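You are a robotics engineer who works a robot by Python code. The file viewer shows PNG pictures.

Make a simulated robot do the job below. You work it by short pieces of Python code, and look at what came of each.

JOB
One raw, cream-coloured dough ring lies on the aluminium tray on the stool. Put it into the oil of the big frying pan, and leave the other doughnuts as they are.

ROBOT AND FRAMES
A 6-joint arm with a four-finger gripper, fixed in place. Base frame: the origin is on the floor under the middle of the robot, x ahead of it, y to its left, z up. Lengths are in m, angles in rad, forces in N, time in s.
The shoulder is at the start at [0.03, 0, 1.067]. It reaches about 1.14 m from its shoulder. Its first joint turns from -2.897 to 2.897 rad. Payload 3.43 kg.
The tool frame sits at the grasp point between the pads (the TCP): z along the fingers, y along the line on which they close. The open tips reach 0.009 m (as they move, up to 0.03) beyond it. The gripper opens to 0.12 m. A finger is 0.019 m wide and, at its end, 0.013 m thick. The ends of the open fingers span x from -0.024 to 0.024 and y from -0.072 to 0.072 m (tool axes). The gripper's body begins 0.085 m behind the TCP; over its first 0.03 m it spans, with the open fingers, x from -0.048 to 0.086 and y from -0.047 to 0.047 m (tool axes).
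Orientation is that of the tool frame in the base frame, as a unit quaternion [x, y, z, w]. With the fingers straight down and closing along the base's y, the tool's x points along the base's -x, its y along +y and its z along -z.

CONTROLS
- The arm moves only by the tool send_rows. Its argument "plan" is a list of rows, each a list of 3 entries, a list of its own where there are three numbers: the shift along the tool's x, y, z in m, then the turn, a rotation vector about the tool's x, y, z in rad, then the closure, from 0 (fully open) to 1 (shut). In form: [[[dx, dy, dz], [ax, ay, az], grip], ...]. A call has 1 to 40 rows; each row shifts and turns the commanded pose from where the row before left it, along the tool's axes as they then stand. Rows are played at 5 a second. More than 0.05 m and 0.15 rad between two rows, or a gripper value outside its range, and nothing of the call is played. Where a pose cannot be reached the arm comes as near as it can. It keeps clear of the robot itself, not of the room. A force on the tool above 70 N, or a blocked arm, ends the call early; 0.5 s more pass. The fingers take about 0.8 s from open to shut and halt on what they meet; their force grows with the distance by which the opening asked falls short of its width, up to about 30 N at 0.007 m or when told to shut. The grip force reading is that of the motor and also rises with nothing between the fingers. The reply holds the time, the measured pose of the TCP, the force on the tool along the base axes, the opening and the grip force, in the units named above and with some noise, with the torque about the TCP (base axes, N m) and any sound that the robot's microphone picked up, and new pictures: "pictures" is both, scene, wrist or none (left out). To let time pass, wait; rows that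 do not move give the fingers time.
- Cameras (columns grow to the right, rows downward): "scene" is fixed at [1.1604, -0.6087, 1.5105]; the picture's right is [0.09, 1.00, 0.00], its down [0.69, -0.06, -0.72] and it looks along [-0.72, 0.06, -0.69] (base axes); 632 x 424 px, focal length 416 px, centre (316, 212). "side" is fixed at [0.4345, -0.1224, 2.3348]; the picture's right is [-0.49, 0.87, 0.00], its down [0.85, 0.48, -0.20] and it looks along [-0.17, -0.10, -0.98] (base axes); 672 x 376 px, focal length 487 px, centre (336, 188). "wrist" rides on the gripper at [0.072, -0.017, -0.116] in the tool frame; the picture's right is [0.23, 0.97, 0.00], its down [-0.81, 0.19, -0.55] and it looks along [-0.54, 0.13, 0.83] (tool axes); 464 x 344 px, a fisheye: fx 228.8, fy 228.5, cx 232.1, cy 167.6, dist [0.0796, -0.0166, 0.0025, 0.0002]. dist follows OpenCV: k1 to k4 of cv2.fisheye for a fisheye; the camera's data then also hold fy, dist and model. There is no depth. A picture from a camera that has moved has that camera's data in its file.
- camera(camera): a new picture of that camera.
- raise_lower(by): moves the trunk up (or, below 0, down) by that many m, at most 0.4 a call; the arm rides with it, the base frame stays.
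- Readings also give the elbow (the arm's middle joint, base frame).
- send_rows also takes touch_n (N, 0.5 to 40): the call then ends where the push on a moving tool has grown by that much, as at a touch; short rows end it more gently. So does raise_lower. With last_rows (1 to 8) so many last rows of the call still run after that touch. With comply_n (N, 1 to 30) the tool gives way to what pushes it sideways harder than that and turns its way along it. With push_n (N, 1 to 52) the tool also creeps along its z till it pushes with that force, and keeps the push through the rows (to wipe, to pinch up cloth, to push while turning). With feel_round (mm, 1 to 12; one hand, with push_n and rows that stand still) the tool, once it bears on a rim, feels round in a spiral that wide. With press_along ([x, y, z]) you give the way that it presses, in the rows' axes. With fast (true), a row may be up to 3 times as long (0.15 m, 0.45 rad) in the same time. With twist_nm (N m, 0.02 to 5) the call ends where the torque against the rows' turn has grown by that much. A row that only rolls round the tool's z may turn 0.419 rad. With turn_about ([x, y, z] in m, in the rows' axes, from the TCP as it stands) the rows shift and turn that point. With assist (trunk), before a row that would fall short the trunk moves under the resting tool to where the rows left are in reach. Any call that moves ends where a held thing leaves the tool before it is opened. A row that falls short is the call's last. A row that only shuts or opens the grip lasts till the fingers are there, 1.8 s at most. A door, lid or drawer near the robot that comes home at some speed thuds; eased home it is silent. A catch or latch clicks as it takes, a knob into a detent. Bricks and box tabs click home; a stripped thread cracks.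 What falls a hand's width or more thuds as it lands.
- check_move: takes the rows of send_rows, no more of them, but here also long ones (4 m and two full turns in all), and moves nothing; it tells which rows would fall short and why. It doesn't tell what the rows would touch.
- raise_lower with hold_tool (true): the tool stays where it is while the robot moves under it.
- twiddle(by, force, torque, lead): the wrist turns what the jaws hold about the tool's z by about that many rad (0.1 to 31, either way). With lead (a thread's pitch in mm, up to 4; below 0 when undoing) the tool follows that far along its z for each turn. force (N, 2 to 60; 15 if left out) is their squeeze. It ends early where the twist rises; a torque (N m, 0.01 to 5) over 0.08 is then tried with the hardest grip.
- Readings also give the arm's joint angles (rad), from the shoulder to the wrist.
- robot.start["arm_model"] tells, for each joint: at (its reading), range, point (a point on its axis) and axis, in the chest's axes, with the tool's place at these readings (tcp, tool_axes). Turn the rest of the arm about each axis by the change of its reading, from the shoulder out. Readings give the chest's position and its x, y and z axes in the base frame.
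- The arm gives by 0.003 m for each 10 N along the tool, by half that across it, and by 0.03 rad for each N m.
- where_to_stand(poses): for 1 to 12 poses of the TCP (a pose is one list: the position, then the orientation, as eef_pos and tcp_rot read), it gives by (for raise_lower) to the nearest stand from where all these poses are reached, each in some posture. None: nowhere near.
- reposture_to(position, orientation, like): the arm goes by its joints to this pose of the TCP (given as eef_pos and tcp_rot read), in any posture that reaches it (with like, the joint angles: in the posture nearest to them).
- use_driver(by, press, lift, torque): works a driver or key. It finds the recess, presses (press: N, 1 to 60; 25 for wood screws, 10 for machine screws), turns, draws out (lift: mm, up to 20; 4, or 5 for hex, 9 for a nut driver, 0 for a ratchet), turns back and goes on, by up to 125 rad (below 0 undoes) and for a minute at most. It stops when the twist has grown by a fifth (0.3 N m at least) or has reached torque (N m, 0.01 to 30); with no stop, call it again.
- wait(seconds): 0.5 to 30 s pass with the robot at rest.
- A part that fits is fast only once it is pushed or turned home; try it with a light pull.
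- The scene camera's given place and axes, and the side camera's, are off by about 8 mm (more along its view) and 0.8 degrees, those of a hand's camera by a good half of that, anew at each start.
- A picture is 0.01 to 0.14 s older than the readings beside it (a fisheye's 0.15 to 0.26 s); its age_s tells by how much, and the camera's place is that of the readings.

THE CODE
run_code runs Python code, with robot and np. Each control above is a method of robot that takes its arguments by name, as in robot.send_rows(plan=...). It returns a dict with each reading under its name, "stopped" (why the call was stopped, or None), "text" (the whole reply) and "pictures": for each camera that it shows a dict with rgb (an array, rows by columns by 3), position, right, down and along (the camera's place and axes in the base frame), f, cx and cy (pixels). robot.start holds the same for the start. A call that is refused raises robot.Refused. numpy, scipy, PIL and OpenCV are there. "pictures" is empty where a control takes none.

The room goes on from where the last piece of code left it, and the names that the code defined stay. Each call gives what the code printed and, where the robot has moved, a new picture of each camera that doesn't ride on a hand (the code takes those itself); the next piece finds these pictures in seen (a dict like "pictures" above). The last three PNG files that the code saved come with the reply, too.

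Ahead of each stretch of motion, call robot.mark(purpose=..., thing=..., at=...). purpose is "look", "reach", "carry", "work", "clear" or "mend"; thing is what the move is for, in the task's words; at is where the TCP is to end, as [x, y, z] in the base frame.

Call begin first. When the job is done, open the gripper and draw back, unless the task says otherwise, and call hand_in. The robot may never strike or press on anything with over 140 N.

Request:
begin()

```text
The code runs in /workdir/runs/start0.
t: 0.0
eef_pos: [0.0567, -0.5038, 1.0759]
tcp_rot: [-0.001, 1.0, 0.001, 0.0]
contact_force: [0.5, -0.4, -0.1]
moment: [0.03, 0.03, -0.03]
gripper_width: 0.1193
finger_force: 0.1
joint angles: [1.517, 0.129, 0.0, 2.0, 0.0, 1.571, -1.515]
elbow: [0.0333, -0.0522, 1.4797]
trunk travel left (down, up): [-0.053, 0.487]
chest position: [0.0009, -0.0012, 1.0663]
chest axes: [[1.0, -0.0004, -0.0004], [0.0004, 1.0, 0.0014], [0.0004, -0.0014, 1.0]]
at 0 s; pictures: scene, side
```

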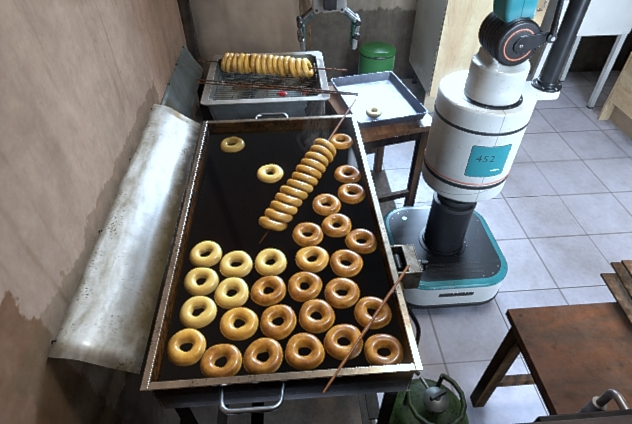

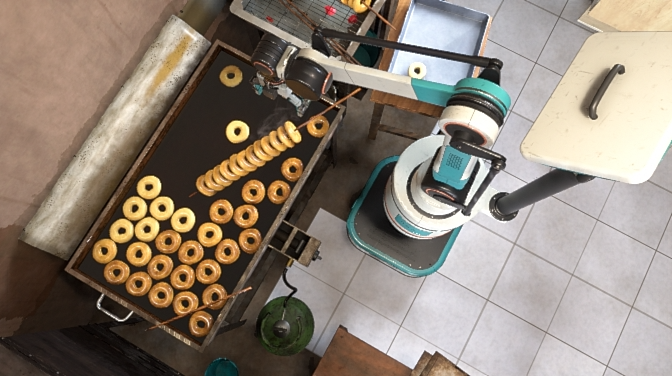

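```python
from PIL import Image
import cv2
print(robot.start.keys())
print(robot.start['text'])
print(robot.start['arm_model'])
pics={}
for c in ['scene','side','wrist']:
    r=robot.camera(camera=c)
    p=r['pictures'][c]; pics[c]=p
    print(c,{k:v for k,v in p.items() if k!='rgb'})
    im=Image.fromarray(p['rgb']); im.resize((im.width*2,im.height*2),Image.LANCZOS).save(c+'.png')
```

```text
dict_keys(['stopped', 'text', 't', 'eef_pos', 'tcp_rot', 'contact_force', 'moment', 'gripper_width', 'finger_force', 'joint angles', 'elbow', 'trunk travel left (down, up)', 'chest position', 'chest axes', 'pictures', 'arm_model'])
t: 0.0
eef_pos: [0.0567, -0.5038, 1.0759]
tcp_rot: [-0.001, 1.0, 0.001, 0.0]
contact_force: [0.5, -0.4, -0.1]
moment: [0.03, 0.03, -0.03]
gripper_width: 0.1193
finger_force: 0.1
joint angles: [1.517, 0.129, 0.0, 2.0, 0.0, 1.571, -1.515]
elbow: [0.0333, -0.0522, 1.4797]
trunk travel left (down, up): [-0.053, 0.487]
chest position: [0.0009, -0.0012, 1.0663]
chest axes: [[1.0, -0.0004, -0.0004], [0.0004, 1.0, 0.0014], [0.0004, -0.0014, 1.0]]
{'at': [1.51617, 0.12881, 0.0, 1.9998, -0.00017, 1.57045, -1.51564], 'range': [[-2.86234, 2.86234], [-0.90757, 1.46608], [0.0, 0.0], [0.48869, 2.9147], [-2.86234, 2.86234], [-2.00713, 2.00713], [-3.00197, 3.00197]], 'point': [[0.0296, 0.0012, -0.1743], [0.0295, 0.0014, 0.0007], [0.0304, -0.0144, 0.1245], [0.0323, -0.0514, 0.4134], [0.0514, -0.4002, 0.2541], [0.0569, -0.5001, 0.2542], [0.0569, -0.5002, 0.1892]], 'axis': [[0.0004, -0.0014, -1.0], [0.0, 0.0, 0.0], [0.0, 0.0, 0.0], [0.0, 0.0, 0.0], [0.0547, -0.9985, 0.0014], [0.9985, 0.0547, 0.0003], [0.0004, -0.0017, -1.0]], 'slides': [False, False, False, False, False, False, False], 'tcp': [0.057, -0.5005, 0.0112], 'tool_axes': [[-1.0, 0.0004, -0.0004], [0.0004, 1.0, -0.0017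], [0.0004, -0.0017, -1.0]]}
scene {'position': array([ 1.1604, -0.6087,  1.5105]), 'right': array([0.0867, 0.9962, 0.    ]), 'down': array([ 0.6886, -0.0599, -0.7227]), 'along': array([-0.72  ,  0.0626, -0.6912]), 'f': 415.9, 'cx': 316.0, 'cy': 212.0, 'age_s': 0.074}
side {'position': array([ 0.4345, -0.1224,  2.3348]), 'right': array([-0.4924,  0.8704,  0.    ]), 'down': array([ 0.8534,  0.4828, -0.1963]), 'along': array([-0.1708, -0.0967, -0.9805]), 'f': 486.9, 'cx': 336.0, 'cy': 188.0, 'age_s': 0.08}
wrist {'position': array([-0.0138, -0.5223,  1.1909]), 'right': array([-2.282e-01,  9.736e-01,  6.000e-04]), 'down': array([0.8116, 0.1898, 0.5526]), 'along': array([ 0.5379,  0.1266, -0.8335]), 'f': 228.8, 'cx': 232.1, 'cy': 167.6, 'fy': 228.5, 'dist': array([ 0.0796, -0.0166,  0.0025,  0.0002]), 'model': 'fisheye', 'age_s': 0.248}
at 0 s; pictures: scene.png, side.png, wrist.png
```

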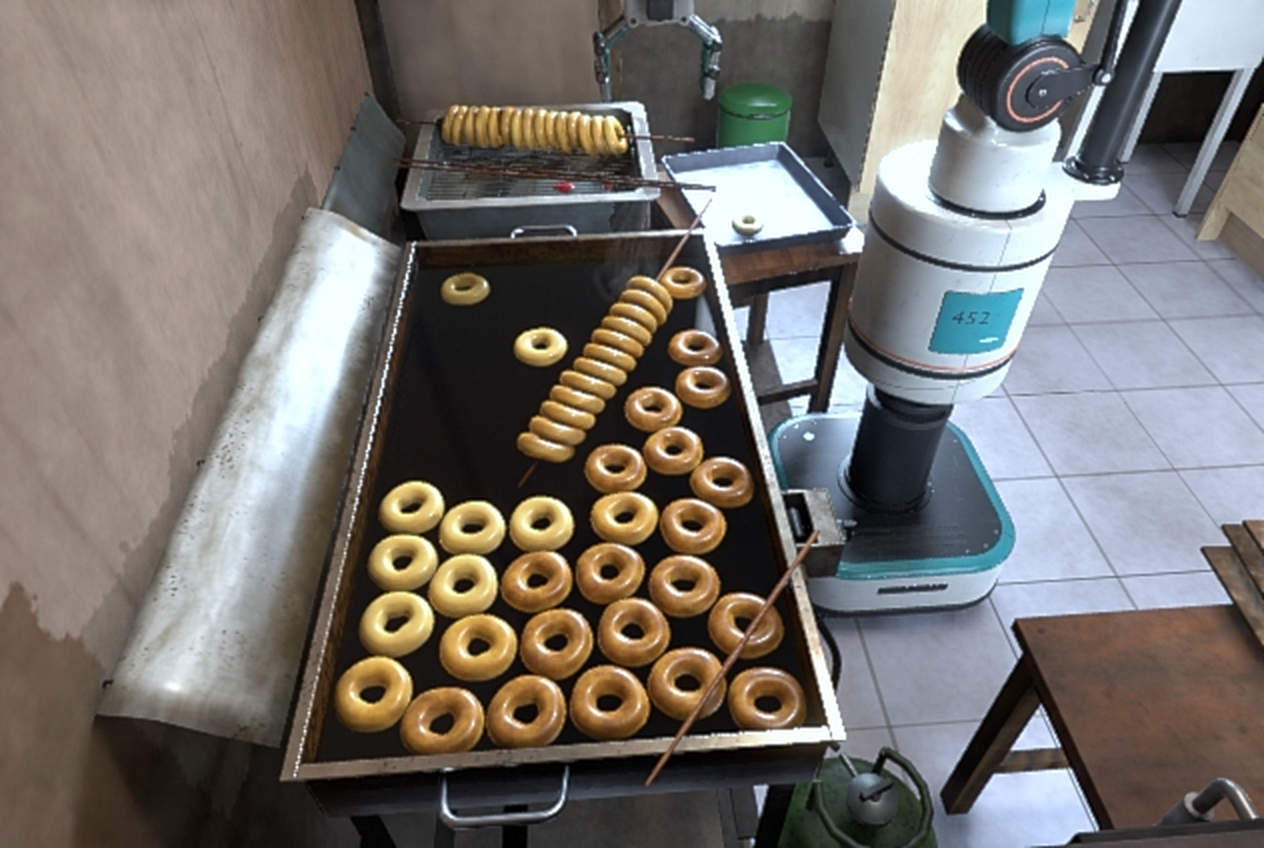

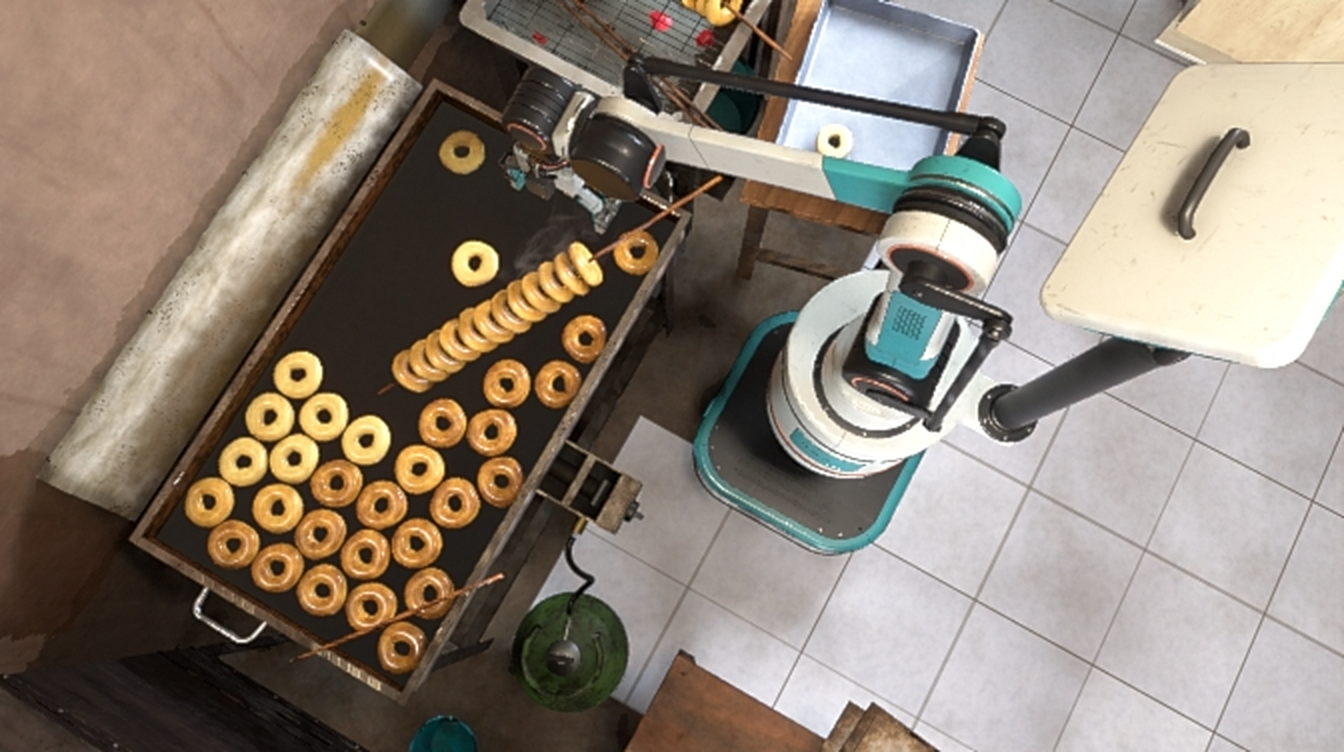

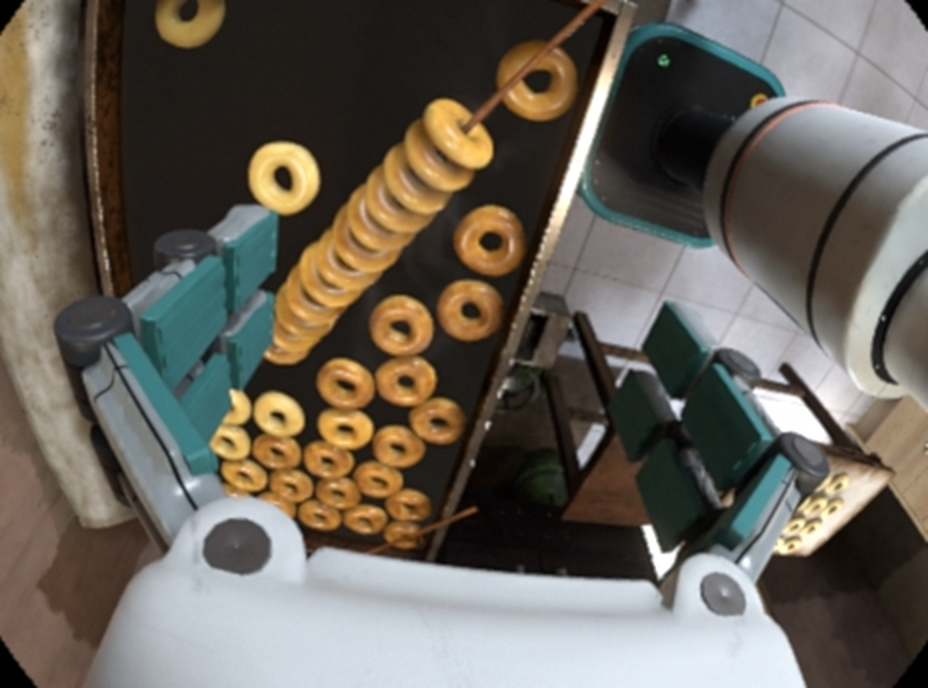

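```python
def ray(p,u,v):
    if p.get('model')=='fisheye':
        K=np.array([[p['f'],0,p['cx']],[0,p['fy'],p['cy']],[0,0,1]])
        x,y=cv2.fisheye.undistortPoints(np.array([[[u,v]]],float),K,np.array(p['dist']))[0,0]
    else:
        x=(u-p['cx'])/p['f'];y=(v-p['cy'])/p['f']
    d=x*np.array(p['right'])+y*np.array(p['down'])+np.array(p['along'])
    return np.array(p['position']),d/np.linalg.norm(d)
def tri(*obs):
    A=np.zeros((3,3));b=np.zeros(3);R=[ray(*o) for o in obs]
    for o,d in R:
        M=np.eye(3)-np.outer(d,d);A+=M;b+=M@o
    X=np.linalg.solve(A,b)
    return X.round(4),[round(float(np.linalg.norm(np.cross(X-o,d))),4) for o,d in R]
def onz(p,u,v,z):
    o,d=ray(p,u,v);return (o+d*(z-o[2])/d[2]).round(4)
def proj(p,X):
    q=np.array(X)-p['position'];x,y,z=q@p['right'],q@p['down'],q@p['along']
    if p.get('model')=='fisheye':
        r=np.hypot(x,y);th=np.arctan2(r,z);k=p['dist'];td=th*(1+k[0]*th**2+k[1]*th**4+k[2]*th**6+k[3]*th**8)
        return np.array([p['cx']+p['f']*td*x/r,p['cy']+p['fy']*td*y/r])
    return np.array([p['cx']+p['f']*x/z,p['cy']+p['f']*y/z])
def crop(p,box,s,name):
    im=Image.fromarray(p['rgb']).crop(box);im.resize((im.width*s,im.height*s),Image.BICUBIC).save(name)
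crop(pics['scene'],(310,55,450,145),8,'a.png')
crop(pics['side'],(360,0,510,120),8,'b.png')
S,D,W=pics['scene'],pics['side'],pics['wrist']
print('ring',tri((S,373.5,112),(D,417,70.5)))
print('d1',tri((S,232.5,144),(D,231,75.5),(W,95,6)))
print('d2',tri((S,270,173),(D,237.5,131.5),(W,142,88.5)))
print('d3',tri((S,347.5,173.5),(D,292.5,169),(W,245,120)))
print('d4',tri((S,351,193),(D,279,192),(W,235,155)))
print('d5',tri((S,205.5,253.5),(D,149,187)))
print('pan corners',tri((S,141,389),(D,66,270)),tri((S,422,369),(D,202,351)),tri((S,204,121),(D,217,40)),tri((S,355,115),(D,346,108)))
```

```text
ring (array([-0.4191, -0.2362,  0.5823]), [0.016, 0.016])
d1 (array([-0.0201, -0.798 ,  0.7212]), [0.0135, 0.0079, 0.0083])
d2 (array([ 0.1427, -0.6754,  0.7146]), [0.0132, 0.005, 0.0112])
d3 (array([ 0.1672, -0.4401,  0.7125]), [0.0148, 0.0045, 0.0107])
d4 (array([ 0.2595, -0.441 ,  0.7132]), [0.0128, 0.0027, 0.0102])
d5 (array([ 0.4625, -0.8279,  0.7231]), [0.0045, 0.0045])
pan corners (array([ 0.8151, -0.8933,  0.7663]), [0.0001, 0.0001]) (array([ 0.815 , -0.3823,  0.7557]), [0.0045, 0.0045]) (array([-0.0895, -0.8864,  0.7703]), [0.0099, 0.0099]) (array([-0.0929, -0.3745,  0.7645]), [0.0103, 0.0103])
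at 0 s; pictures: a.png, b.png
```

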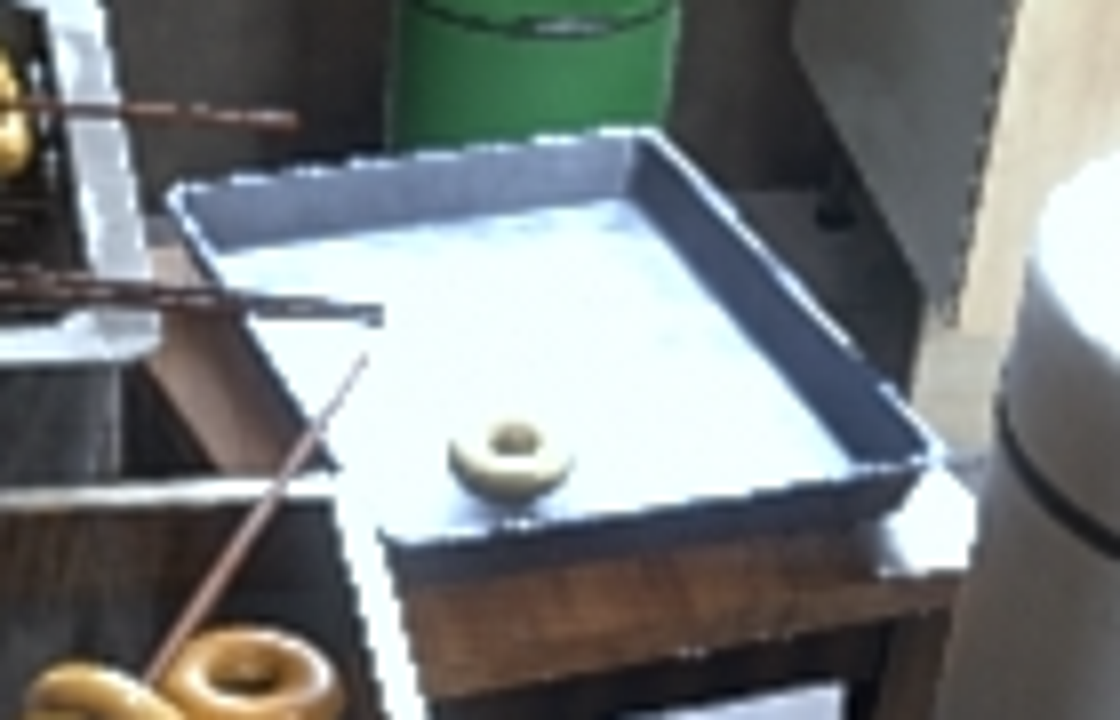

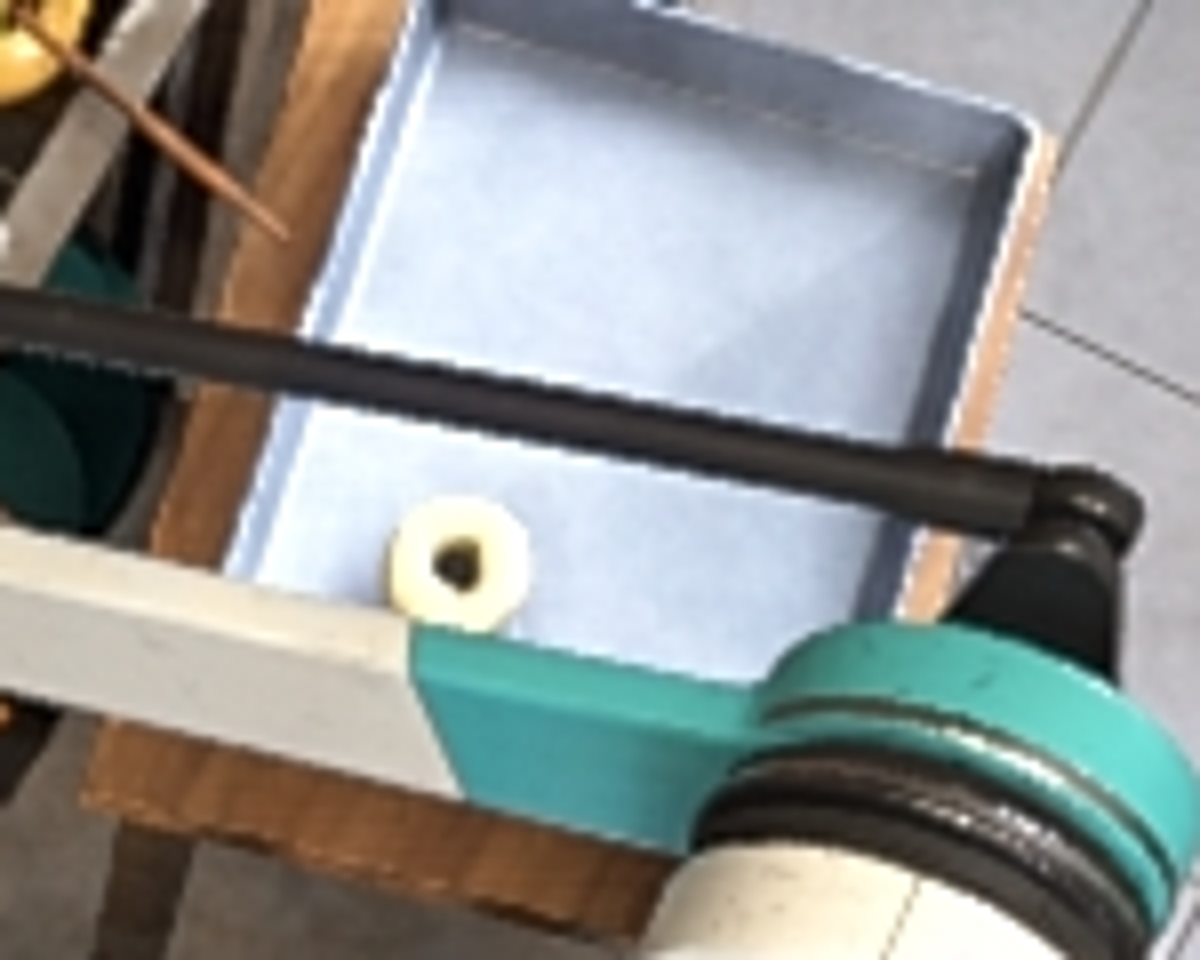

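```python
crop(S,(130,100,430,400),4,'a.png')
crop(D,(60,20,380,360),4,'b.png')
crop(W,(40,0,340,290),4,'c.png')
```

```text
at 0 s; pictures: a.png, b.png, c.png
```

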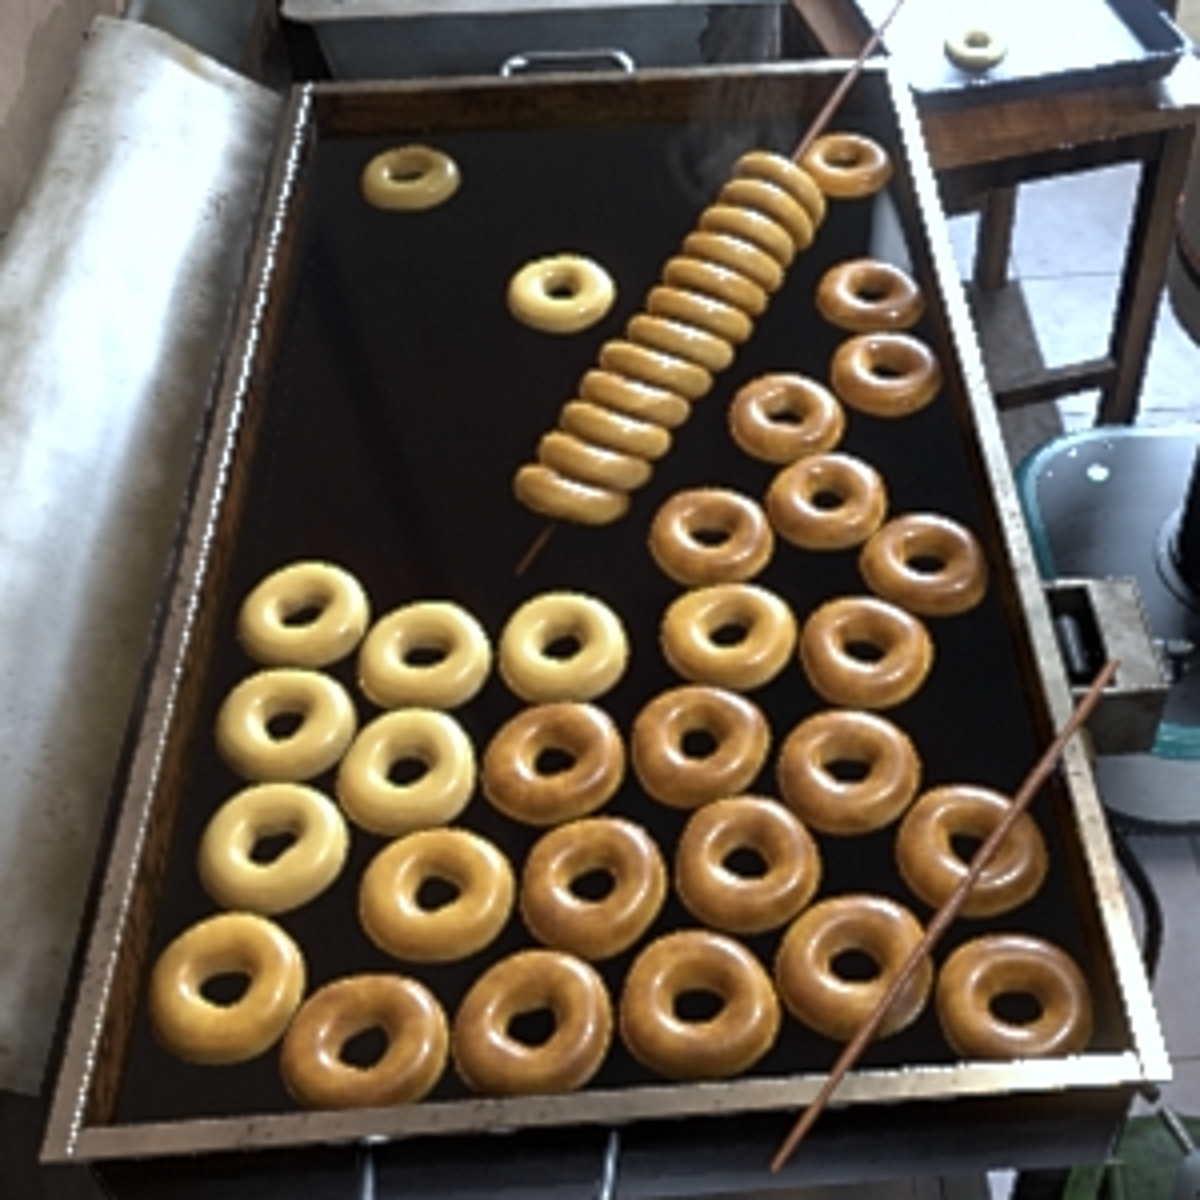

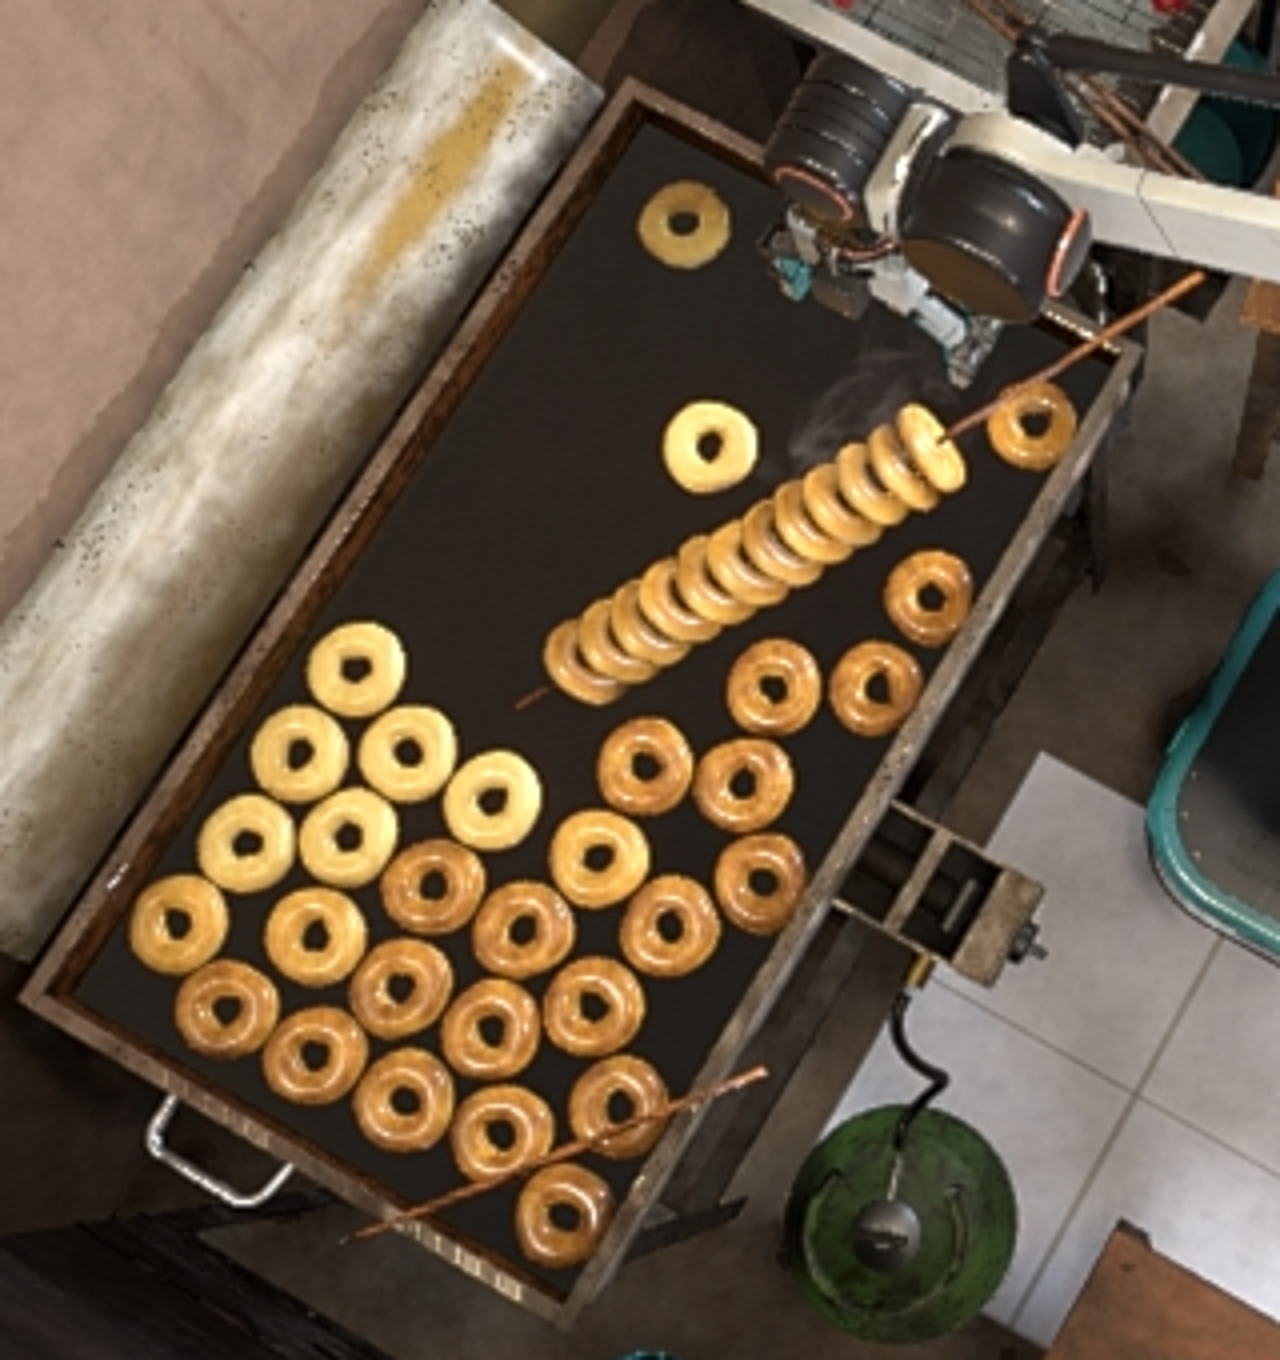

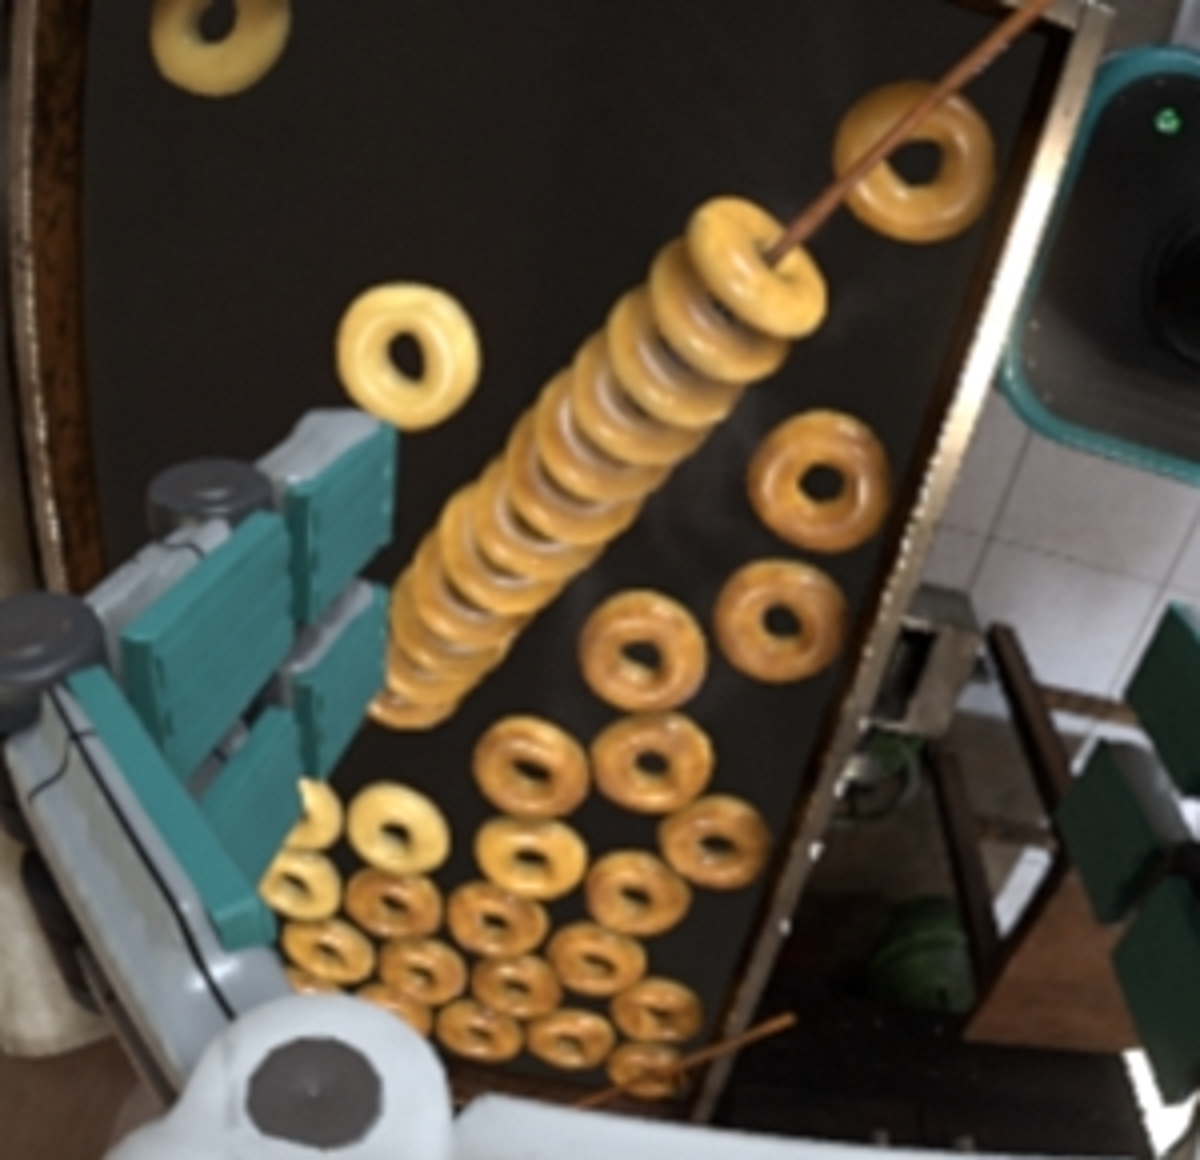

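```python
from scipy.optimize import least_squares
from scipy.spatial.transform import Rotation as Rot
s=lambda u,v:(130+u/4,100+v/4); d=lambda u,v:(60+u/4,20+v/4); w=lambda u,v:(40+u/4,v/4)
s8=lambda u,v:(310+u/8,55+v/8); d8=lambda u,v:(360+u/8,v/8)
don=[dict(S=s(411,176),D=d(684,223),W=w(217,20)),
dict(S=s(562,292),D=d(711,447),W=w(407,356)),
dict(S=s(846,164),D=d(1033,425),W=w(915,162)),
dict(S=s(870,294),D=d(930,597),W=w(820,482)),
dict(S=s(886,372),D=d(877,688),W=w(781,621)),
dict(S=s(787,416),D=d(773,687),W=w(643,653)),
dict(S=s(827,499),D=d(744,784),W=w(652,763)),
dict(S=s(712,534),D=d(646,766),W=w(531,767)),
dict(S=s(925,563),D=d(762,884),W=w(716,843)),
dict(S=s(729,634),D=d(599,857),W=w(531,857)),
dict(S=s(866,651),D=d(670,926),W=w(637,894)),
dict(S=s(563,647),D=d(492,799),W=w(398,830)),
dict(S=s(553,761),D=d(433,886),W=w(394,904)),
dict(S=s(700,744),D=d(524,930),W=w(497,919)),
dict(S=s(850,770),D=d(594,1007),W=w(597,960)),
dict(S=s(747,862),D=d(490,1028),W=w(515,986)),
dict(S=s(593,885),D=d(401,988),W=w(421,972)),
dict(S=s(437,893),D=d(316,935),W=w(328,951)),
dict(S=s(303,612),D=d(356,668)),
dict(S=s(228,986),D=d(178,923)),
dict(S=s(700,1003),D=d(404,1099),W=w(480,1031)),
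]
oth={'ring':dict(S=s8(511,456),D=d8(459,564)),
'c1':dict(S=s(40,1162),D=d(18,998)),'c2':dict(S=s(1171,1076),D=d(566,1330)),'c3':dict(S=s(293,84),D=d(630,77)),
'c4':dict(S=s(904,58),D=d(1143,349),W=w(1114,8)),
'stickend':dict(S=s(1113,663),D=d(766,1072),W=w(795,1019)),
'skewer_top':dict(S=s8(367,356),D=d(1202,276)),
'skewer2':dict(S=s8(298,121),D=d8(289,238)),
'traycorner':dict(S=s8(645,131),D=d8(1030,117)),
'traybottomcorner':dict(S=s8(625,198),D=d8(972,176)),
'led':dict(S=s(1097,472),W=w(1168,121)),
}
def adj(p,x):
    q=dict(p);R=Rot.from_rotvec(x[3:]);q['position']=p['position']+x[:3]
    for k in ['right','down','along']:q[k]=R.apply(p[k])
    return q
def BA(cams,pts,nflat):
    names=list(cams)
    X0=np.array([tri(*[(cams[k],*uv) for k,uv in o.items()])[0] for o in pts])
    def res(x):
        r=[];C={}
        for i,k in enumerate(names):
            e=x[6*i:6*i+6];C[k]=adj(cams[k],e);sc=0.55 if k[0]=='W' else 1
            r+=list(e[:3]/(0.006*sc))+list(e[3:]/(0.009*sc))
        X=x[6*len(names):].reshape(-1,3)
        for o,P in zip(pts,X):
            for k,uv in o.items(): r+=list((proj(C[k],P)-uv)/0.5)
        r+=list((X[:nflat,2]-X[:nflat,2].mean())/0.0015)
        return np.array(r)
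    o=least_squares(res,np.r_[np.zeros(6*len(names)),X0.ravel()],loss='soft_l1',f_scale=2)
    return {k:adj(cams[k],o.x[6*i:6*i+6]) for i,k in enumerate(names)},o.x[6*len(names):].reshape(-1,3),o
C,X,o=BA(dict(S=S,D=D,W=W),don+list(oth.values()),len(don))
np.set_printoptions(precision=4,suppress=True)
print(o.x[:18].reshape(3,6),o.cost,np.sqrt(np.mean(o.fun**2)))
print(X[:len(don)])
for k,P in zip(oth,X[len(don):]):print(k,P)
zt=X[len(don)+8][2]
print('tray rim',[onz(C['S'],*s8(*uv),zt) for uv in [(170,195),(645,131),(935,455),(390,540)]])
for z in (0.74,0.77,0.8):
    P=onz(C['S'],*s8(383,317),z);print('bundle tip',P,proj(C['D'],P))
```

```text
[[-0.004  -0.0076  0.0012 -0.0045  0.0005  0.0123]
 [-0.0011 -0.0018  0.0042 -0.0026  0.0009 -0.009 ]
 [ 0.0015  0.0027 -0.0016 -0.0029  0.0075  0.0057]] 18.067466738168562 0.43041482096818845
[[-0.0282 -0.8114  0.7134]
 [ 0.1382 -0.684   0.7132]
 [-0.0151 -0.4469  0.7138]
 [ 0.1616 -0.4487  0.7138]
 [ 0.2527 -0.4484  0.7138]
 [ 0.2945 -0.5254  0.714 ]
 [ 0.3784 -0.5056  0.714 ]
 [ 0.4041 -0.5854  0.7135]
 [ 0.4416 -0.449   0.7139]
 [ 0.4899 -0.5794  0.7137]
 [ 0.5097 -0.4966  0.7134]
 [ 0.4918 -0.6825  0.7134]
 [ 0.5773 -0.6875  0.7136]
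 [ 0.5711 -0.602   0.7129]
 [ 0.5968 -0.5171  0.7137]
 [ 0.653  -0.5817  0.7139]
 [ 0.6609 -0.6654  0.7137]
 [ 0.6592 -0.7501  0.714 ]
 [ 0.4522 -0.8457  0.7142]
 [ 0.7058 -0.8554  0.7137]
 [ 0.7345 -0.6118  0.7141]]
ring [-0.4404 -0.2485  0.5684]
c1 [ 0.8107 -0.9153  0.7554]
c2 [ 0.8123 -0.3937  0.7601]
c3 [-0.1127 -0.9108  0.7545]
c4 [-0.109  -0.3881  0.7572]
stickend [ 0.5687 -0.3607  0.7616]
skewer_top [-0.1862 -0.3752  0.7715]
skewer2 [-0.4475 -0.3724  0.7607]
traycorner [-0.7743 -0.1084  0.5936]
traybottomcorner [-0.7548 -0.1201  0.5594]
led [-0.1441 -0.1261  0.198 ]
tray rim [array([-0.7124, -0.4079,  0.5936]), array([-0.7731, -0.1075,  0.5936]), array([-0.3793, -0.0325,  0.5936]), array([-0.3193, -0.3339,  0.5936])]
bundle tip [-0.2805 -0.3529  0.74  ] [378.2852  73.2282]
bundle tip [-0.2247 -0.3631  0.77  ] [368.7743  81.397 ]
bundle tip [-0.1688 -0.3734  0.8   ] [358.781   89.9564]
at 0 s; pictures: none, as the robot has not moved
```

```python
R0=Rot.from_quat([0,1,0,0])
def Ryaw(a): return Rot.from_euler('z',a)*R0
SH=np.array([0.03,0])
def cyl(P): return np.array([np.arctan2(P[1]-SH[1],P[0]-SH[0]),np.hypot(P[0]-SH[0],P[1]-SH[1]),P[2]])
def cart(c): return np.array([SH[0]+c[1]*np.cos(c[0]),SH[1]+c[1]*np.sin(c[0]),c[2]])
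from math import comb
def bez(Ps,t):
    n=len(Ps)-1;return sum(comb(n,i)*t**i*(1-t)**(n-i)*np.array(P) for i,P in enumerate(Ps))
def timed(f,vmax=0.045,ramp=4):
    ts=np.linspace(0,1,600);P=np.array([f(t) for t in ts]);L=np.r_[0,np.cumsum(np.linalg.norm(np.diff(P,axis=0),axis=1))]
    for n in range(2,41):
        i=np.arange(n);v=np.minimum(1,np.minimum(i+0.7,n-i-0.5)/ramp);v=v/v.sum()*L[-1]
        if v.max()<=vmax:break
    return np.interp(np.cumsum(v),L,ts)
def rows(p,R,poses):
    out=[];p=np.array(p,float)
    for P,Rn,g in poses:
        out.append([R.inv().apply(P-p).tolist(),(R.inv()*Rn).as_rotvec().tolist(),float(g)]);p=np.array(P);R=Rn
    return out
def show(r): print({k:r[k] for k in ['stopped','t','eef_pos','tcp_rot','contact_force','gripper_width','finger_force','joint angles']})
st=robot.start
p0=np.array(st['eef_pos']);Rs=Rot.from_quat(st['tcp_rot'])
pre=np.array([-0.440,-0.2485,0.67]);YAW=np.radians(-60)
c0,c1=cyl(p0),cyl(pre)
ctrl=[c0,[c0[0]+0.65*(c1[0]-c0[0]),0.52,1.03],[c1[0],c1[1],0.97],[c1[0],c1[1],0.85],c1]
f=lambda t:cart(bez(ctrl,t))
ts=timed(f)
poses=[]
for t in ts:
    c=bez(ctrl,t);u=(c[0]-c0[0])/(c1[0]-c0[0])
    poses.append((cart(c),Ryaw(YAW*u),0.2*u))
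for P,_,g in poses:print(P,round(g,3))
plan=rows(p0,Rs,poses)
print(robot.check_move(plan=plan+[[[0,0,0.09],[0,0,0],0.2]])['text'])
```

```text
[ 0.0493 -0.5044  1.075 ] 0.003
[ 0.0313 -0.5056  1.0727] 0.009
[ 0.0027 -0.506   1.069 ] 0.019
[-0.0365 -0.5041  1.0635] 0.032
[-0.0784 -0.4986  1.0572] 0.047
[-0.1197 -0.4897  1.0502] 0.061
[-0.16   -0.4776  1.0425] 0.076
[-0.199  -0.4623  1.0339] 0.09
[-0.2364 -0.444   1.0242] 0.104
[-0.2719 -0.423   1.013 ] 0.118
[-0.3053 -0.3996  0.9999] 0.132
[-0.336  -0.3742  0.9843] 0.145
[-0.3638 -0.3477  0.9654] 0.158
[-0.3879 -0.3212  0.9422] 0.17
[-0.4077 -0.2965  0.9135] 0.181
[-0.4223 -0.2761  0.8789] 0.189
[-0.4317 -0.2619  0.8397] 0.195
[-0.4368 -0.2537  0.7981] 0.198
[-0.4391 -0.2499  0.7555] 0.199
[-0.4399 -0.2487  0.7181] 0.2
[-0.44   -0.2485  0.6914] 0.2
[-0.44   -0.2485  0.6753] 0.2
[-0.44   -0.2485  0.67  ] 0.2
would fall short: row 22, 23, 24 (row 22: joint 3 at its end (1 is at the shoulder); short by 0.009 m and 0.0 rad; no clear posture reaches the last pose from here; it does with the tool turned by [0.122, -0.227, 0.0] rad about the base axes; with assist the robot looks for a place from which the rows are in reach)
at 0 s; pictures: scene, side
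```

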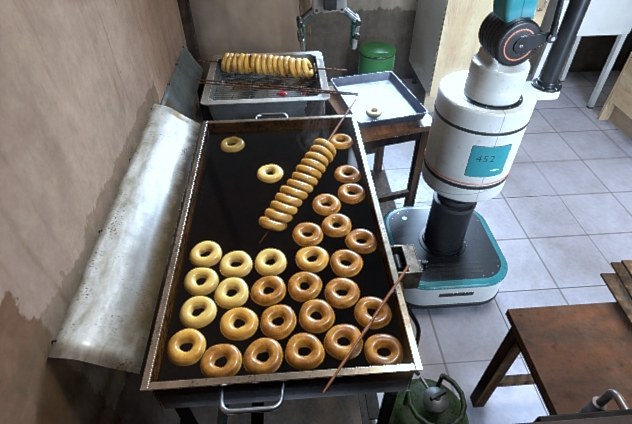

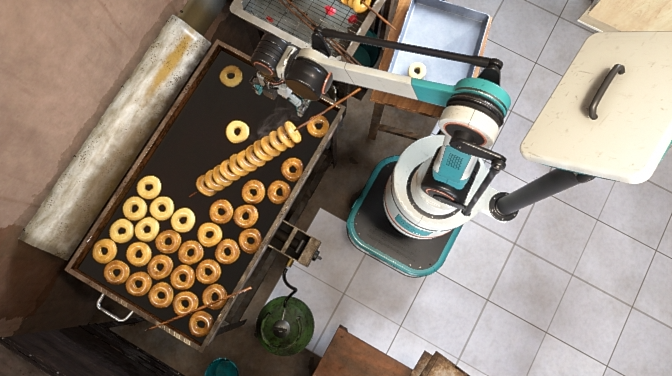

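```python
def Rt(yaw,tilt): return Rot.from_euler('z',yaw)*Rot.from_euler('y',-tilt)*R0
YAW=np.radians(12)
for tilt in (0.12,0.14,0.16,0.18,0.2,0.24,0.27):
    R=Rt(YAW,tilt)
    r=robot.where_to_stand(poses=[[-0.436,-0.246,0.577]+R.as_quat().tolist(),[0.0,-0.66,0.73]+R.as_quat().tolist()])
    print(tilt,R.apply([0,0,1]),r['text'])
```

```text
0.12 [ 0.1171  0.0249 -0.9928] by: None
0.14 [ 0.1365  0.029  -0.9902] by: None
0.16 [ 0.1558  0.0331 -0.9872] by: None
0.18 [ 0.1751  0.0372 -0.9838] by: None
0.2 [ 0.1943  0.0413 -0.9801] by: None
0.24 [ 0.2325  0.0494 -0.9713] by: None
0.27 [ 0.2609  0.0555 -0.9638] by: 0.0
at 0 s; pictures: scene, side
```

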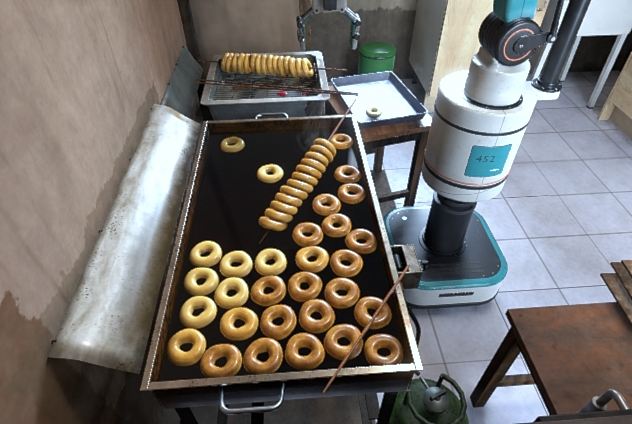

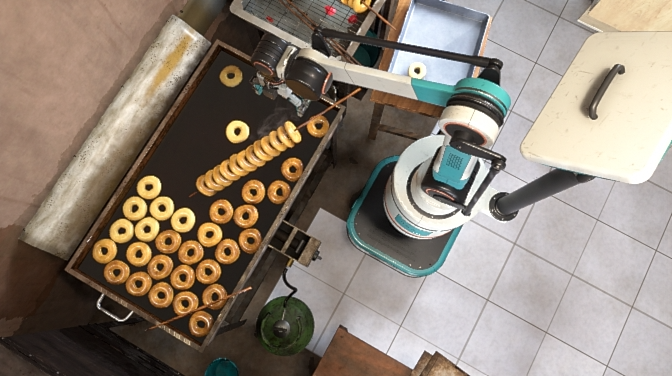

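```python
for dz in (0.05,0.0):
  for tilt in (0.14,0.16,0.18,0.2,0.24,0.27):
    R=Rt(YAW,tilt)
    G=np.array([-0.442,-0.249,0.578+dz])
    pl=rows(p0,Rs,[(np.array([-0.25,-0.44,1.0]),Rt(YAW/2,tilt/2),0.1),(G-R.apply([0,0,0.25]),R,0.2),(G,R,0.2)])
    print(dz,tilt,robot.check_move(plan=pl)['text'][:260])
```

```text
0.05 0.14 every row is in reach
0.05 0.16 every row is in reach
0.05 0.18 every row is in reach
0.05 0.2 every row is in reach
0.05 0.24 every row is in reach
0.05 0.27 every row is in reach
0.0 0.14 would fall short: row 3 (row 3: joint 3 at its end (1 is at the shoulder); short by 0.038 m and 0.0 rad; the last pose is in reach with the trunk moved by -0.05 m; with assist the robot looks for a place from which the rows are in reach)
0.0 0.16 would fall short: row 3 (row 3: joint 3 at its end (1 is at the shoulder); short by 0.029 m and 0.0 rad; the last pose is in reach with the trunk moved by -0.05 m; with assist the robot looks for a place from which the rows are in reach)
0.0 0.18 would fall short: row 3 (row 3: joint 3 at its end (1 is at the shoulder); short by 0.021 m and 0.0 rad; the last pose is in reach with the trunk moved by -0.05 m; with assist the robot looks for a place from which the rows are in reach)
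0.0 0.2 would fall short: row 3 (row 3: joint 3 at its end (1 is at the shoulder); short by 0.011 m and 0.0 rad; the last pose is in reach with the trunk moved by -0.05 m; with assist the robot looks for a place from which the rows are in reach)
0.0 0.24 every row is in reach
0.0 0.27 every row is in reach
at 0 s; pictures: scene, side
```

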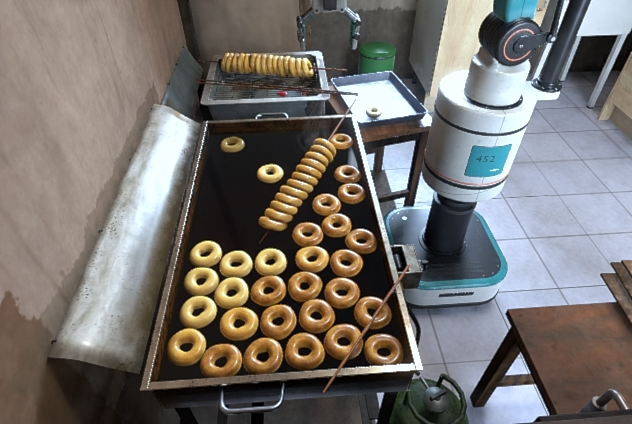

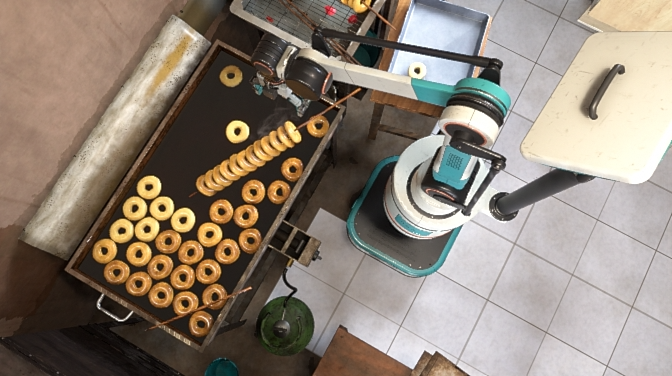

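```python
TILT=0.15;RG=Rt(YAW,TILT)
pre=np.array([-0.455,-0.248,0.665])
robot.mark(purpose="reach",thing="raw dough ring",at=[-0.443,-0.249,0.586])
r=robot.raise_lower(by=-0.05);show(r)
p1=np.array(r['eef_pos']);R1=Rot.from_quat(r['tcp_rot'])
c0,c1=cyl(p1),cyl(pre)
ctrl=[c0,[c0[0]+0.7*(c1[0]-c0[0]),0.53,1.0],[c1[0]-0.02,c1[1]+0.02,0.97],[c1[0]-0.02,c1[1]+0.02,0.85],c1]
f=lambda t:cart(bez(ctrl,t))
poses=[]
for t in timed(f):
    c=bez(ctrl,t);u=min(1,(c[0]-c0[0])/(c1[0]-c0[0]))
    poses.append((cart(c),Rt(YAW*u,TILT*u),0.2*u))
for P,_,g in poses:print(P,round(g,3))
plan=rows(p1,R1,poses)
ck=robot.check_move(plan=plan)['text'];print(ck)
if 'every row' in ck and all(P[2]>0.84 or P[1]>-0.262 for P,_,_ in poses):
    r=robot.send_rows(plan=plan);show(r)
    r=robot.camera(camera='wrist');W1=r['pictures']['wrist'];print(r['text'])
    crop(W1,(0,0,464,344),3,'a.png')
```

```text
{'stopped': None, 't': 1.2, 'eef_pos': [0.0565, -0.503, 1.0261], 'tcp_rot': [0.0, 1.0, 0.001, -0.001], 'contact_force': [-0.1, 1.3, 0.0], 'gripper_width': 0.1193, 'finger_force': 0.0, 'joint angles': [1.515, 0.129, 0.0, 2.0, 0.0, 1.571, -1.515]}
[ 0.0489 -0.5038  1.0256] 0.003
[ 0.0305 -0.5054  1.0244] 0.009
[ 0.0011 -0.5066  1.0224] 0.019
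[-0.0392 -0.5056  1.0195] 0.033
[-0.0825 -0.5012  1.0161] 0.048
[-0.1253 -0.4933  1.0123] 0.062
[-0.1672 -0.482   1.0079] 0.077
[-0.2081 -0.4675  1.0029] 0.091
[-0.2476 -0.4499  0.997 ] 0.105
[-0.2855 -0.4293  0.9899] 0.119
[-0.3214 -0.4062  0.9811] 0.133
[-0.3551 -0.3807  0.9701] 0.147
[-0.386  -0.3534  0.9558] 0.16
[-0.4136 -0.3254  0.9368] 0.172
[-0.4365 -0.2985  0.9113] 0.183
[-0.4529 -0.2759  0.8779] 0.192
[-0.462  -0.2607  0.8381] 0.197
[-0.4648 -0.2525  0.7954] 0.2
[-0.4636 -0.249   0.7519] 0.2
[-0.4605 -0.248   0.7138] 0.2
[-0.4576 -0.2479  0.6867] 0.2
[-0.4557 -0.248   0.6704] 0.2
[-0.455 -0.248  0.665] 0.2
every row is in reach
{'stopped': None, 't': 6.8, 'eef_pos': [-0.4542, -0.2478, 0.6649], 'tcp_rot': [-0.105, 0.992, 0.008, 0.075], 'contact_force': [-0.3, 0.4, 0.3], 'gripper_width': 0.0979, 'finger_force': 0.2, 'joint angles': [2.684, 0.935, 0.0, 2.763, 0.038, 1.716, -2.89]}
taken
at 7 s; pictures: scene, side, a.png
```

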